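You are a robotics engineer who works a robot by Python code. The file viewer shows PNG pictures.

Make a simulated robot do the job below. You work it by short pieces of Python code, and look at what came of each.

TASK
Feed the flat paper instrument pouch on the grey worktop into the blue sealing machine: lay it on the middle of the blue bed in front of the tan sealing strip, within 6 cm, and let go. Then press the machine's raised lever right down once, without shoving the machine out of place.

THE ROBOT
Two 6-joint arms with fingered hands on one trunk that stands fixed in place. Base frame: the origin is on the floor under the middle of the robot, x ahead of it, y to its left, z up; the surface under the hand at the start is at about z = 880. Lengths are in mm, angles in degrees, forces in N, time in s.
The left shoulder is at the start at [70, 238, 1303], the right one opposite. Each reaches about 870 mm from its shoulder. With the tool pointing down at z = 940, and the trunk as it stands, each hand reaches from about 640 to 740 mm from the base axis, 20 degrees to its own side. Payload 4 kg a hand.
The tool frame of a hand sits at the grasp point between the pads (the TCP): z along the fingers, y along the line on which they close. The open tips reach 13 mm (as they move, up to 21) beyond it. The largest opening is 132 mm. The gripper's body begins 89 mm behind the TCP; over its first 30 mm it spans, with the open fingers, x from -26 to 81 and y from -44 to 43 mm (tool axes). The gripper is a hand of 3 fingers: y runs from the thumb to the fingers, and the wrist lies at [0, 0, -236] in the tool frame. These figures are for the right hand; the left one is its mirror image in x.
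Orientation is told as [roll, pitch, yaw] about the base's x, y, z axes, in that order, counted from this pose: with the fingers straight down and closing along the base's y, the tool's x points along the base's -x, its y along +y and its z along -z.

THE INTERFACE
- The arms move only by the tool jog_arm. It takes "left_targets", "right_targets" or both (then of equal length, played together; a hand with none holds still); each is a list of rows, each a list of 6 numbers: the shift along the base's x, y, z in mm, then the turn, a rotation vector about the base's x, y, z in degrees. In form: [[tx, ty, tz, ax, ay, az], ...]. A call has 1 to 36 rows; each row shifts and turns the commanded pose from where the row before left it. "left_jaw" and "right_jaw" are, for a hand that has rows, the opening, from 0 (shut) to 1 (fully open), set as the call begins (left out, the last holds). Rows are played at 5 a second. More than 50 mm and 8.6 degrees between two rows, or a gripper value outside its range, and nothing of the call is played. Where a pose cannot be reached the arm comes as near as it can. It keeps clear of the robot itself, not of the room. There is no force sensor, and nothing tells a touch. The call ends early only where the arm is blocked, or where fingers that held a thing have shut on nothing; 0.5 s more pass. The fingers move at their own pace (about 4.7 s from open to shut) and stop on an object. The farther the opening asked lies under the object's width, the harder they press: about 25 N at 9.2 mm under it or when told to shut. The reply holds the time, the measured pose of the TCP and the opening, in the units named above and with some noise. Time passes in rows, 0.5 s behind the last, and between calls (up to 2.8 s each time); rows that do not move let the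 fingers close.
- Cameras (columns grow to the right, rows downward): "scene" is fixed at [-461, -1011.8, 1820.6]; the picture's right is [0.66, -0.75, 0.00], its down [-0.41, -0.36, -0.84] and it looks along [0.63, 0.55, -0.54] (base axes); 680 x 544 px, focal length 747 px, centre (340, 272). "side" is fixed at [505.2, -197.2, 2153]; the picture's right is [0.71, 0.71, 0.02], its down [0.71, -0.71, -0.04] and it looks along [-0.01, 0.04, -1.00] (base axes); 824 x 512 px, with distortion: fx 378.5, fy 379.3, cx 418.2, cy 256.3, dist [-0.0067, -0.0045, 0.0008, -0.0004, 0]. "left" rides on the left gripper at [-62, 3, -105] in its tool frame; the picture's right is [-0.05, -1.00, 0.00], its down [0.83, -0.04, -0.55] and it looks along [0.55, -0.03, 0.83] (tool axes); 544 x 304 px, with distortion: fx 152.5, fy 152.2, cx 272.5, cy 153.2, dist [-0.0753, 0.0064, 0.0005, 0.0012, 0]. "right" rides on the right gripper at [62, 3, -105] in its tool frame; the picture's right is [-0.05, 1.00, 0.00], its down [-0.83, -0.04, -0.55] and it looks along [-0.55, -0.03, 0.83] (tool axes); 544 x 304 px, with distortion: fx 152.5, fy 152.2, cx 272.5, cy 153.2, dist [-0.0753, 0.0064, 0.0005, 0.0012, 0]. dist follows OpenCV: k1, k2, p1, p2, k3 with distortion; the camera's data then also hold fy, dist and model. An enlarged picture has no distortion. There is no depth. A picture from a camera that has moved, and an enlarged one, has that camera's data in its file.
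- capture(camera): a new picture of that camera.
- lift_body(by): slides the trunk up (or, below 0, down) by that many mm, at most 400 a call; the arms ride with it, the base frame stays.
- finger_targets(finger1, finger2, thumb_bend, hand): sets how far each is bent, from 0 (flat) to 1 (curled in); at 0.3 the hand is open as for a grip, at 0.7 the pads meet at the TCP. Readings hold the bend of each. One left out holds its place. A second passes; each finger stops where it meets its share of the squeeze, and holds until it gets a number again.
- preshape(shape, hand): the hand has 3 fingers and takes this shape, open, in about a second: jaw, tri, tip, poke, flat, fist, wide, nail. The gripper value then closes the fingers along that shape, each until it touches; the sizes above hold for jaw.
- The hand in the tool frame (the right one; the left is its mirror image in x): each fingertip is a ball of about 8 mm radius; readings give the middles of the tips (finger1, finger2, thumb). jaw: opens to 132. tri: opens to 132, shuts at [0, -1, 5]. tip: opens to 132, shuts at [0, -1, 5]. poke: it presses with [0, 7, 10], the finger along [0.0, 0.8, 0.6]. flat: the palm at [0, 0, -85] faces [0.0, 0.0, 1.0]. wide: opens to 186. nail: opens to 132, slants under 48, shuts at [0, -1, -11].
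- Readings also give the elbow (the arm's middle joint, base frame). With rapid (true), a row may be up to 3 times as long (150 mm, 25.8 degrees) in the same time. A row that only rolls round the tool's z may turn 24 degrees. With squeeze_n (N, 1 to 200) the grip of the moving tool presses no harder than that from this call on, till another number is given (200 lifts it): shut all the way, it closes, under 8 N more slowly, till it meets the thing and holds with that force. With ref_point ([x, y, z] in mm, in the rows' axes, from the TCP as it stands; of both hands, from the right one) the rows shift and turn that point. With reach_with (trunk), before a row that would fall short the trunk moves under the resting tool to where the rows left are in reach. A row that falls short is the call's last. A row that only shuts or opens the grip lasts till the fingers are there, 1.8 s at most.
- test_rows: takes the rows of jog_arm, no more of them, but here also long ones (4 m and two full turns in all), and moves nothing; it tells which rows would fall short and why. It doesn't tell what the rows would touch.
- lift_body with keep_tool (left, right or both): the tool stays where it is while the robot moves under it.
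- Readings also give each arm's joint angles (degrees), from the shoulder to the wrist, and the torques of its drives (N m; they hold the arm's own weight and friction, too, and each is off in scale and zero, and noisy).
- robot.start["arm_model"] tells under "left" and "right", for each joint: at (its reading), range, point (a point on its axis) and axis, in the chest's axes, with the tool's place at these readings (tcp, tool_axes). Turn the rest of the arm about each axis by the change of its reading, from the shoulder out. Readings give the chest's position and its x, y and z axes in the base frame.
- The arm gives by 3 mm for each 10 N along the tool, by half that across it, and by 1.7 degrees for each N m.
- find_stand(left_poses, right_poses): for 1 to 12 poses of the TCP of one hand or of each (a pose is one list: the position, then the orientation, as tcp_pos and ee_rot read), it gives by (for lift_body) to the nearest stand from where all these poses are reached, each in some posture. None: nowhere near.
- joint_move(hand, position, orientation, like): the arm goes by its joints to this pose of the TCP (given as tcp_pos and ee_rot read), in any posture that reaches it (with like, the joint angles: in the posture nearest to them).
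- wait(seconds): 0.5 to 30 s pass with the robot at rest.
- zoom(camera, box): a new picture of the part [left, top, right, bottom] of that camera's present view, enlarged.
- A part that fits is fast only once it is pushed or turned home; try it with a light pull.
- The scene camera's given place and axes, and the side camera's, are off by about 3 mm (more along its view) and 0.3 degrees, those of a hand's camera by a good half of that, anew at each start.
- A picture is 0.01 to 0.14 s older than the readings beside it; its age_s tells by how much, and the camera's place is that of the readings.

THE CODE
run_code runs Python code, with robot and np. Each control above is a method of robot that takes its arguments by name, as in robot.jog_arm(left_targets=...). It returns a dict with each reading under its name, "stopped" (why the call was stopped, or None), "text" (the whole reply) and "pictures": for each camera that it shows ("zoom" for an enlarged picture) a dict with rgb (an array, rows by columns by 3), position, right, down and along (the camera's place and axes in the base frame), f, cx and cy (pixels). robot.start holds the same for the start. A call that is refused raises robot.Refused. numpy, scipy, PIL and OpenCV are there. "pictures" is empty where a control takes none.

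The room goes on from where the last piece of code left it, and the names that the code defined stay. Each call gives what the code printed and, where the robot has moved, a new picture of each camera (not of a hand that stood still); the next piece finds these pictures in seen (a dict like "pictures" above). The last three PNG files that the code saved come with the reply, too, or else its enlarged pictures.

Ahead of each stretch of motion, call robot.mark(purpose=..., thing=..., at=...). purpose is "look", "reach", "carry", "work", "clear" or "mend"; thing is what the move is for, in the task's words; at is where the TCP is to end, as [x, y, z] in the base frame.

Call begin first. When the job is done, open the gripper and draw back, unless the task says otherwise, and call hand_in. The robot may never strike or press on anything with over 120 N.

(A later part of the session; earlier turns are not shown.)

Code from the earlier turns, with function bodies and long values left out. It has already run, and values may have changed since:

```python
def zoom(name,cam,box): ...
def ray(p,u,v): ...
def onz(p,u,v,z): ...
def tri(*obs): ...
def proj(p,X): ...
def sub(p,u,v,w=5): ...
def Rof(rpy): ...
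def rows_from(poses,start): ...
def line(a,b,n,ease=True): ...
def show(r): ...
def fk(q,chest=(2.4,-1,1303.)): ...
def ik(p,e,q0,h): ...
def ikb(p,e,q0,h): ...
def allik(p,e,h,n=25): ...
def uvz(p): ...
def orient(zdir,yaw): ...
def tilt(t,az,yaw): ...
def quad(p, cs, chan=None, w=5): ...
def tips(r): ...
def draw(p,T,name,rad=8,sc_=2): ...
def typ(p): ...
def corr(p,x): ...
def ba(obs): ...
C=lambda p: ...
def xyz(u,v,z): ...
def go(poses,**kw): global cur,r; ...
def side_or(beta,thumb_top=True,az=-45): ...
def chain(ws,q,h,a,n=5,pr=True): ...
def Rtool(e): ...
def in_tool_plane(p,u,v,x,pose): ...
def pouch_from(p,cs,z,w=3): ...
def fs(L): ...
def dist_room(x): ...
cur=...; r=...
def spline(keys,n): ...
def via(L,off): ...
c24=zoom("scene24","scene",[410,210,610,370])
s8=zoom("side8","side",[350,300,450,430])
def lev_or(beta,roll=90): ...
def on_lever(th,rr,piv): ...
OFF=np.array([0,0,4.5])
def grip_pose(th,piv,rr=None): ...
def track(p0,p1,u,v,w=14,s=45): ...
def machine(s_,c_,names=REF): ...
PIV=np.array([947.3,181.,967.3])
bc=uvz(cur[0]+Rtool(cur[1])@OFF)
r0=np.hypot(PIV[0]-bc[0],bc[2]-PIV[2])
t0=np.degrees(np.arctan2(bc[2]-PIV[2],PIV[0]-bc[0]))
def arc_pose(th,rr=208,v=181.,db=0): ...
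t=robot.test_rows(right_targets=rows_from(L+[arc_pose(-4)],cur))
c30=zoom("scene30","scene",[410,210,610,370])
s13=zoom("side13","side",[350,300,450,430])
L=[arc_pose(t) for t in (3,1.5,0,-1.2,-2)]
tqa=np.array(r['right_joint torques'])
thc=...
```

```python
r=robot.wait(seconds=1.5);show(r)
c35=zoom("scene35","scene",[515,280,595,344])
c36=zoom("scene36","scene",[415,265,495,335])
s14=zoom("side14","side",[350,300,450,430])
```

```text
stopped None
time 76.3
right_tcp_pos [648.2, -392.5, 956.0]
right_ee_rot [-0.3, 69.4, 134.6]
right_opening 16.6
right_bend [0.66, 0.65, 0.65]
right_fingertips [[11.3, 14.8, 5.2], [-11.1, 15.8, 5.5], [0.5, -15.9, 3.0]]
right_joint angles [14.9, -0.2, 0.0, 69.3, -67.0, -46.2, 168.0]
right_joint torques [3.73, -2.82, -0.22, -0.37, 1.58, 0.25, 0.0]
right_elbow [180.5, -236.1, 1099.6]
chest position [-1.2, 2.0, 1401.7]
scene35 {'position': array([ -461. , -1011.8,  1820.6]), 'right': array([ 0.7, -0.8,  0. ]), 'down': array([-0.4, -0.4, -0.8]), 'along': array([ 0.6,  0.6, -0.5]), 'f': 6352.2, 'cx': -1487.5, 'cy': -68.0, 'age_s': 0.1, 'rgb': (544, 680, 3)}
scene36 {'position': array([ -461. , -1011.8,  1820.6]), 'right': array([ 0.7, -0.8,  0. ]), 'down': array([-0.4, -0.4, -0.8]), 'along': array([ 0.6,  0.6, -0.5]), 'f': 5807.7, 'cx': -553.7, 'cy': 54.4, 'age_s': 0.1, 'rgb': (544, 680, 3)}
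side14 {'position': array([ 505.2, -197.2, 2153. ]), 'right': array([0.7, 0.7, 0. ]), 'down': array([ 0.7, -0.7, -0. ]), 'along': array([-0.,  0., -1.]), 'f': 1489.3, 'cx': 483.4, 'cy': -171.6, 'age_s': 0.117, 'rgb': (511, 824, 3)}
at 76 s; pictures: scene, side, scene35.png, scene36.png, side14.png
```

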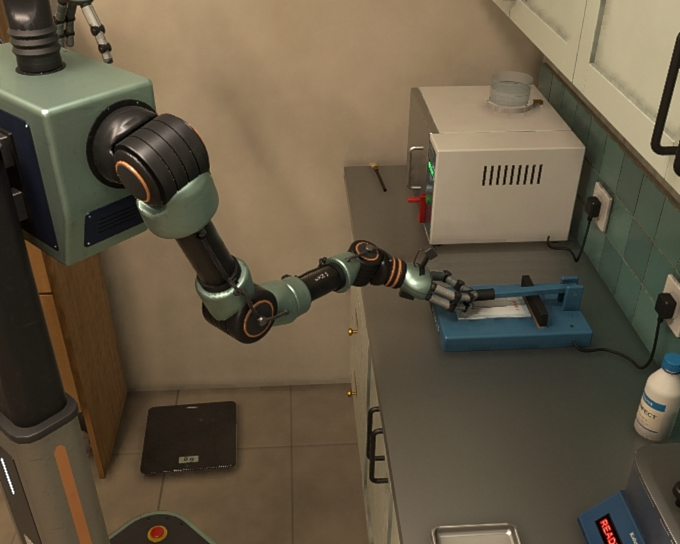

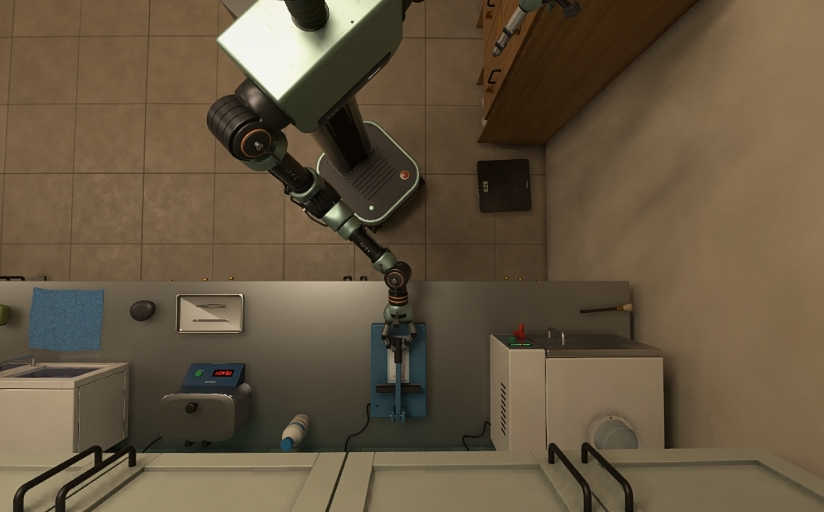

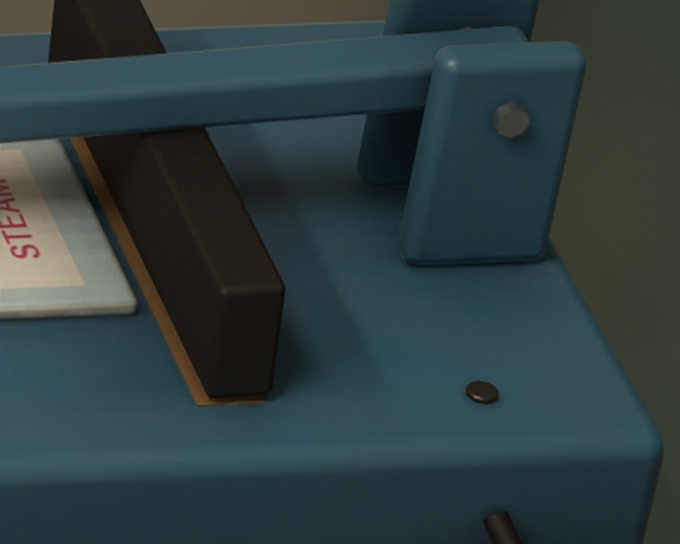

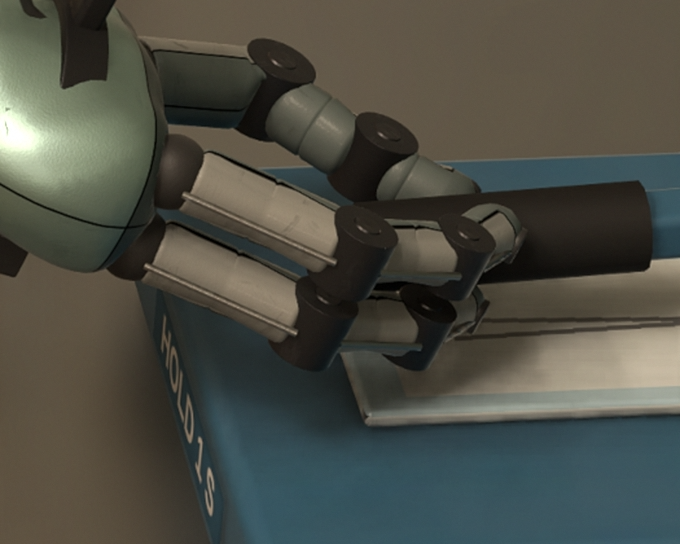

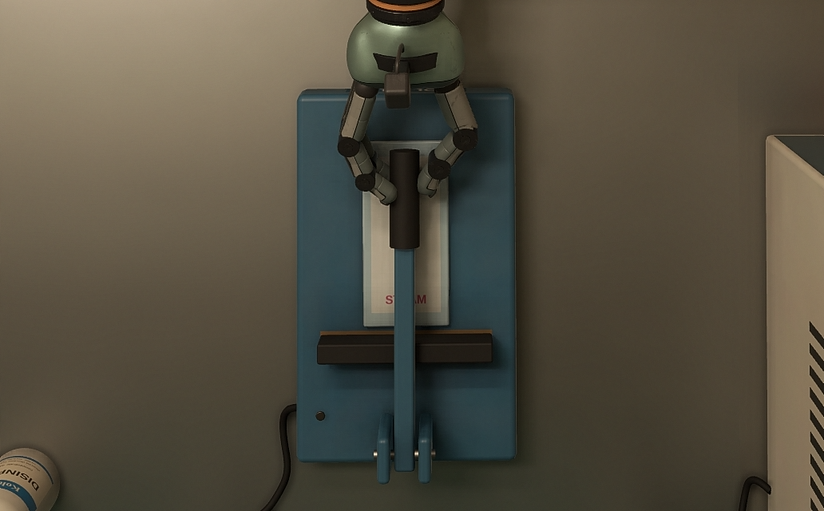

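```python
L=[]
for i in range(1,14):
    t=i/13;s=t*t*(3-2*t);thx=thc+(34.2-thc)*s
    L.append(arc_pose(thx,db=max(0,(-2-thx)*0.5)))
robot.mark(purpose="work",thing="raised lever",at=[float(x) for x in L[-1][0]])
go(L)
c37=zoom("scene37","scene",[410,210,610,370])
```

```text
stopped None
time 79.2
right_tcp_pos [675.7, -418.8, 1086.5]
right_ee_rot [0.0, 30.2, 134.9]
right_opening 16.9
right_bend [0.66, 0.66, 0.65]
right_fingertips [[11.8, 15.3, 3.2], [-11.1, 15.8, 5.5], [0.1, -16.1, 4.7]]
right_joint angles [39.6, 13.2, 0.0, 76.4, -8.3, -92.4, 126.7]
right_joint torques [14.73, 1.16, -0.63, 5.07, 0.03, -0.43, -0.11]
right_elbow [294.1, -311.5, 1179.3]
chest position [4.3, -0.3, 1402.6]
cmd (array([ 674.6, -418.6, 1088.1]), array([  0. ,  30.3, 135. ]))
tips [[ 673.2 -438.  1089.7]
 [ 659.7 -425.1 1076.2]
 [ 688.8 -409.2 1082.5]]
scene37 {'position': array([ -461. , -1011.8,  1820.6]), 'right': array([ 0.7, -0.8,  0. ]), 'down': array([-0.4, -0.4, -0.8]), 'along': array([ 0.6,  0.6, -0.5]), 'f': 2540.9, 'cx': -238.0, 'cy': 210.8, 'age_s': 0.117, 'rgb': (544, 680, 3)}
at 79 s; pictures: scene, right, side, scene37.png
```

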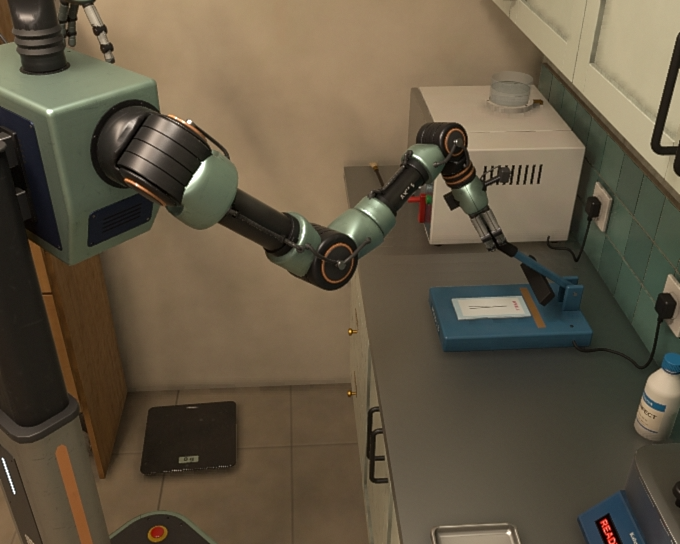

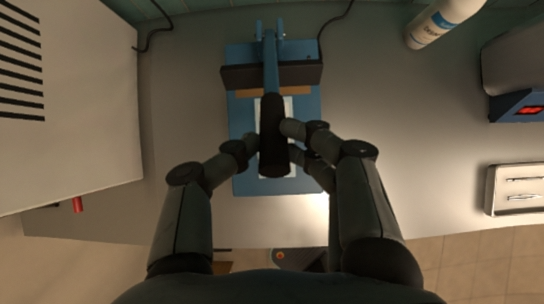

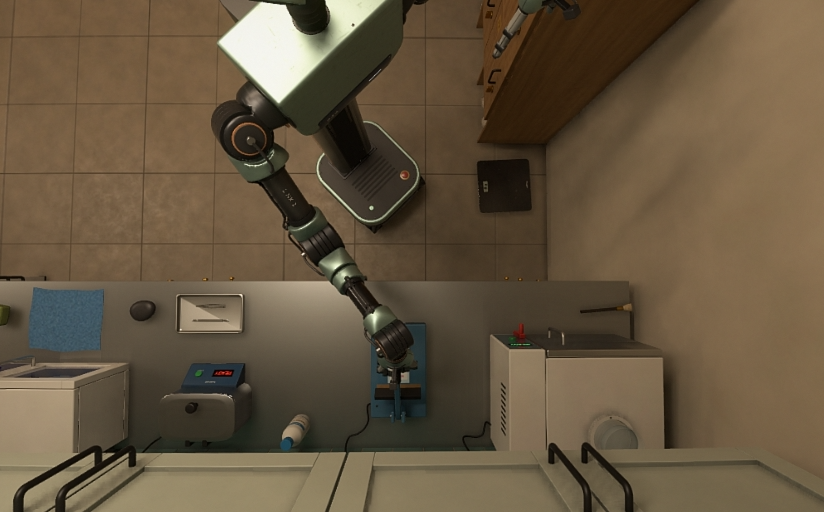

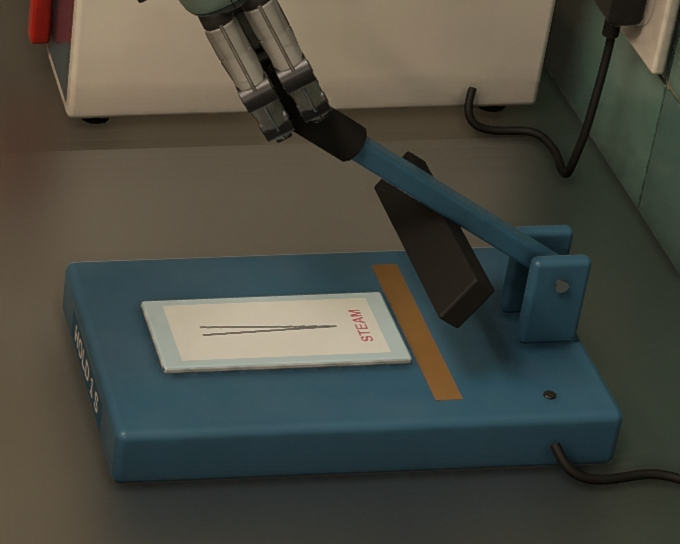

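```python
end=(xyz(655,160,1150),lev_or(50))
L=[cur]*5+line(cur,end,13)
t=robot.test_rows(right_targets=rows_from(L,cur));print(t['text'])
if t['text'].startswith('every'):
    robot.mark(purpose="clear",thing="raised lever",at=[float(x) for x in end[0]])
    go(L,right_jaw=1.0)
c38=zoom("scene38","scene",[410,210,610,370])
s15=zoom("side15","side",[350,300,450,430])
mm=machine(s15,c38)
pcf,azf=pouch_from(c38,[(164,305),(181,360),(388,354),(366,299)],927,w=3)
print('lever tip',uvz(tri((C(s15),*track(s8,s15,400.5,273,w=10)),(C(c38),*track(c24,c38,285,78)))[0]))
```

```text
every row is in reach
right fingertips at the last pose, as now bent (base frame): [[574.0, -368.0, 1155.0], [561.0, -357.0, 1139.0], [589.0, -340.0, 1147.0]]
stopped None
time 84.6
right_tcp_pos [575.3, -348.8, 1149.9]
right_ee_rot [0.1, 40.0, 135.0]
right_opening 131.7
right_bend [0.3, 0.3, 0.28]
right_fingertips [[12.1, 73.9, 4.0], [-11.7, 74.0, 4.9], [0.6, -76.1, 4.1]]
right_joint angles [24.2, 1.1, 0.0, 112.7, -26.9, -104.6, 120.3]
right_joint torques [11.2, 0.05, -0.45, 3.75, -0.38, 0.33, -0.08]
right_elbow [226.4, -247.3, 1125.1]
chest position [2.2, -0.2, 1402.6]
cmd (array([ 576.3, -350. , 1150. ]), array([  0.,  40., 135.]))
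tips [[ 531.4 -409.4 1154.7]
 [ 518.8 -397.  1138.7]
 [ 631.4 -297.2 1147. ]]
scene38 {'position': array([ -461. , -1011.8,  1820.6]), 'right': array([ 0.7, -0.8,  0. ]), 'down': array([-0.4, -0.4, -0.8]), 'along': array([ 0.6,  0.6, -0.5]), 'f': 2540.9, 'cx': -238.0, 'cy': 210.8, 'age_s': 0.118, 'rgb': (544, 680, 3)}
side15 {'position': array([ 505.2, -197.2, 2153. ]), 'right': array([0.7, 0.7, 0. ]), 'down': array([ 0.7, -0.7, -0. ]), 'along': array([-0.,  0., -1.]), 'f': 1489.3, 'cx': 483.4, 'cy': -171.6, 'age_s': 0.102, 'rgb': (511, 824, 3)}
led [932.5 110.  923. ] from start [2.6 0.1 0.3] [0.2, 0.2]
pivL [947.3 156.5 967.4] from start [ 2.3 -0.3  0.3] [0.5, 0.5]
sFL [863.9 109.3 922.4] from start [ 1.8  0.1 -1. ] [0.1, 0.1]
sFR [863.8 249.6 922.4] from start [ 1.3  0.6 -1.2] [0.4, 0.4]
centre [ 681.8 -428.1  927. ] [784.8 179.4 927. ] az -44.4 [56.8, 126.4, 57.1, 127.0]
lever tip [ 754.8  179.  1101.8]
at 85 s; pictures: scene, right, side, scene38.png, side15.png
```

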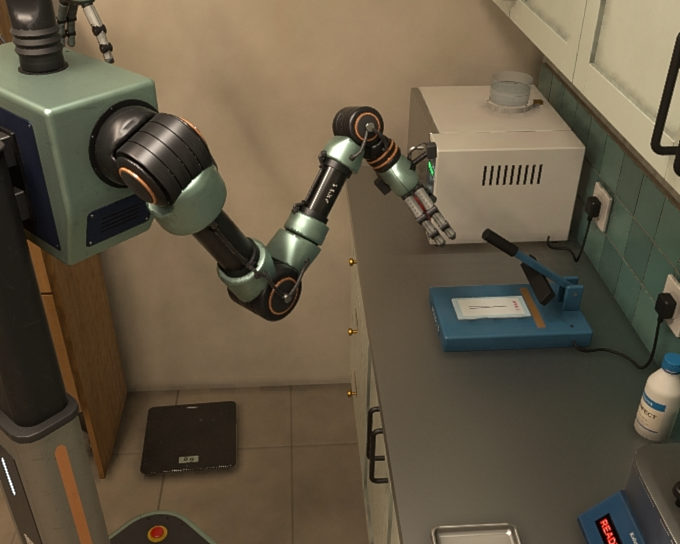

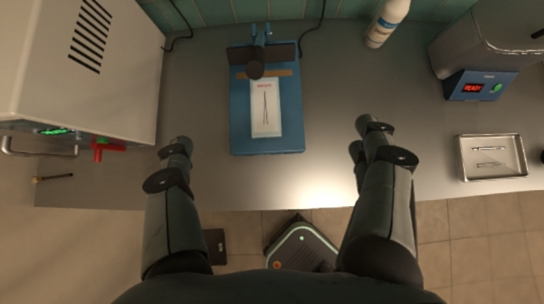

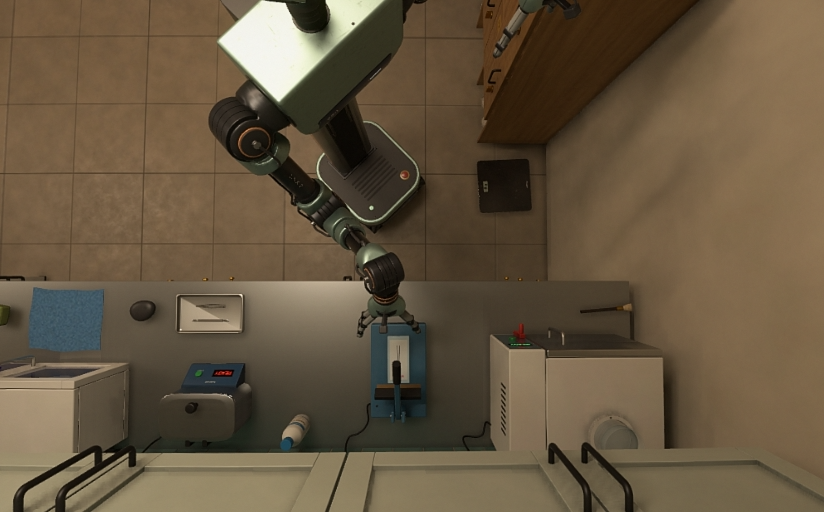

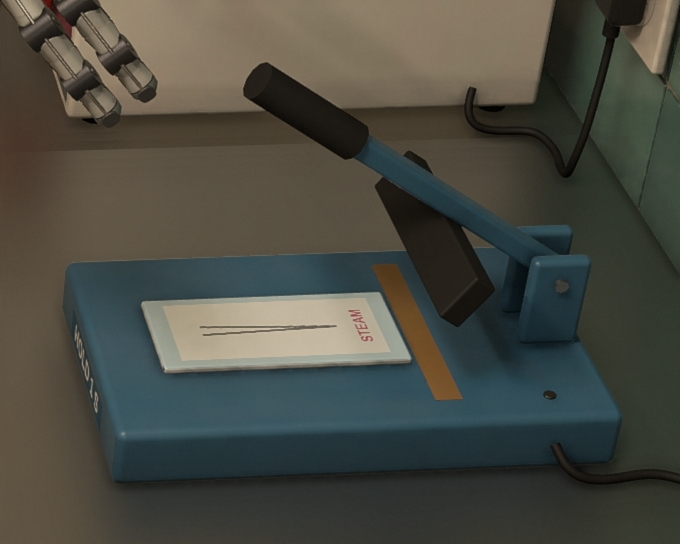

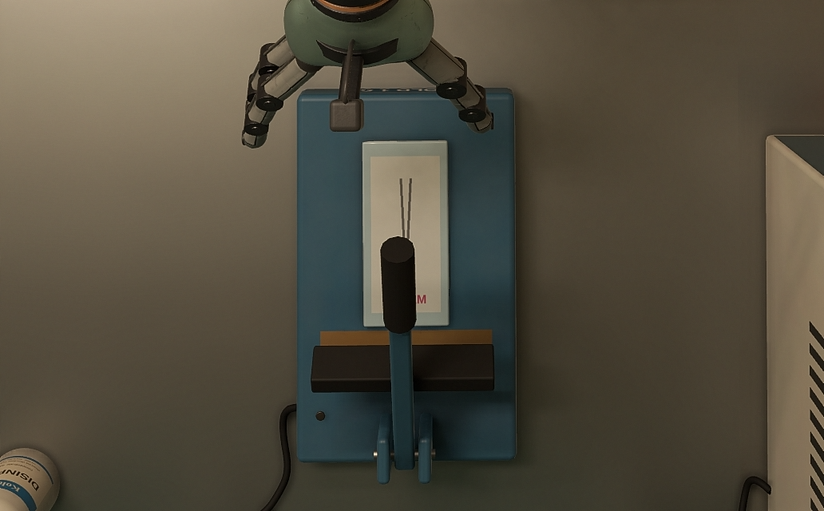

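Request:
hand_in()

```text
Handed in.
```

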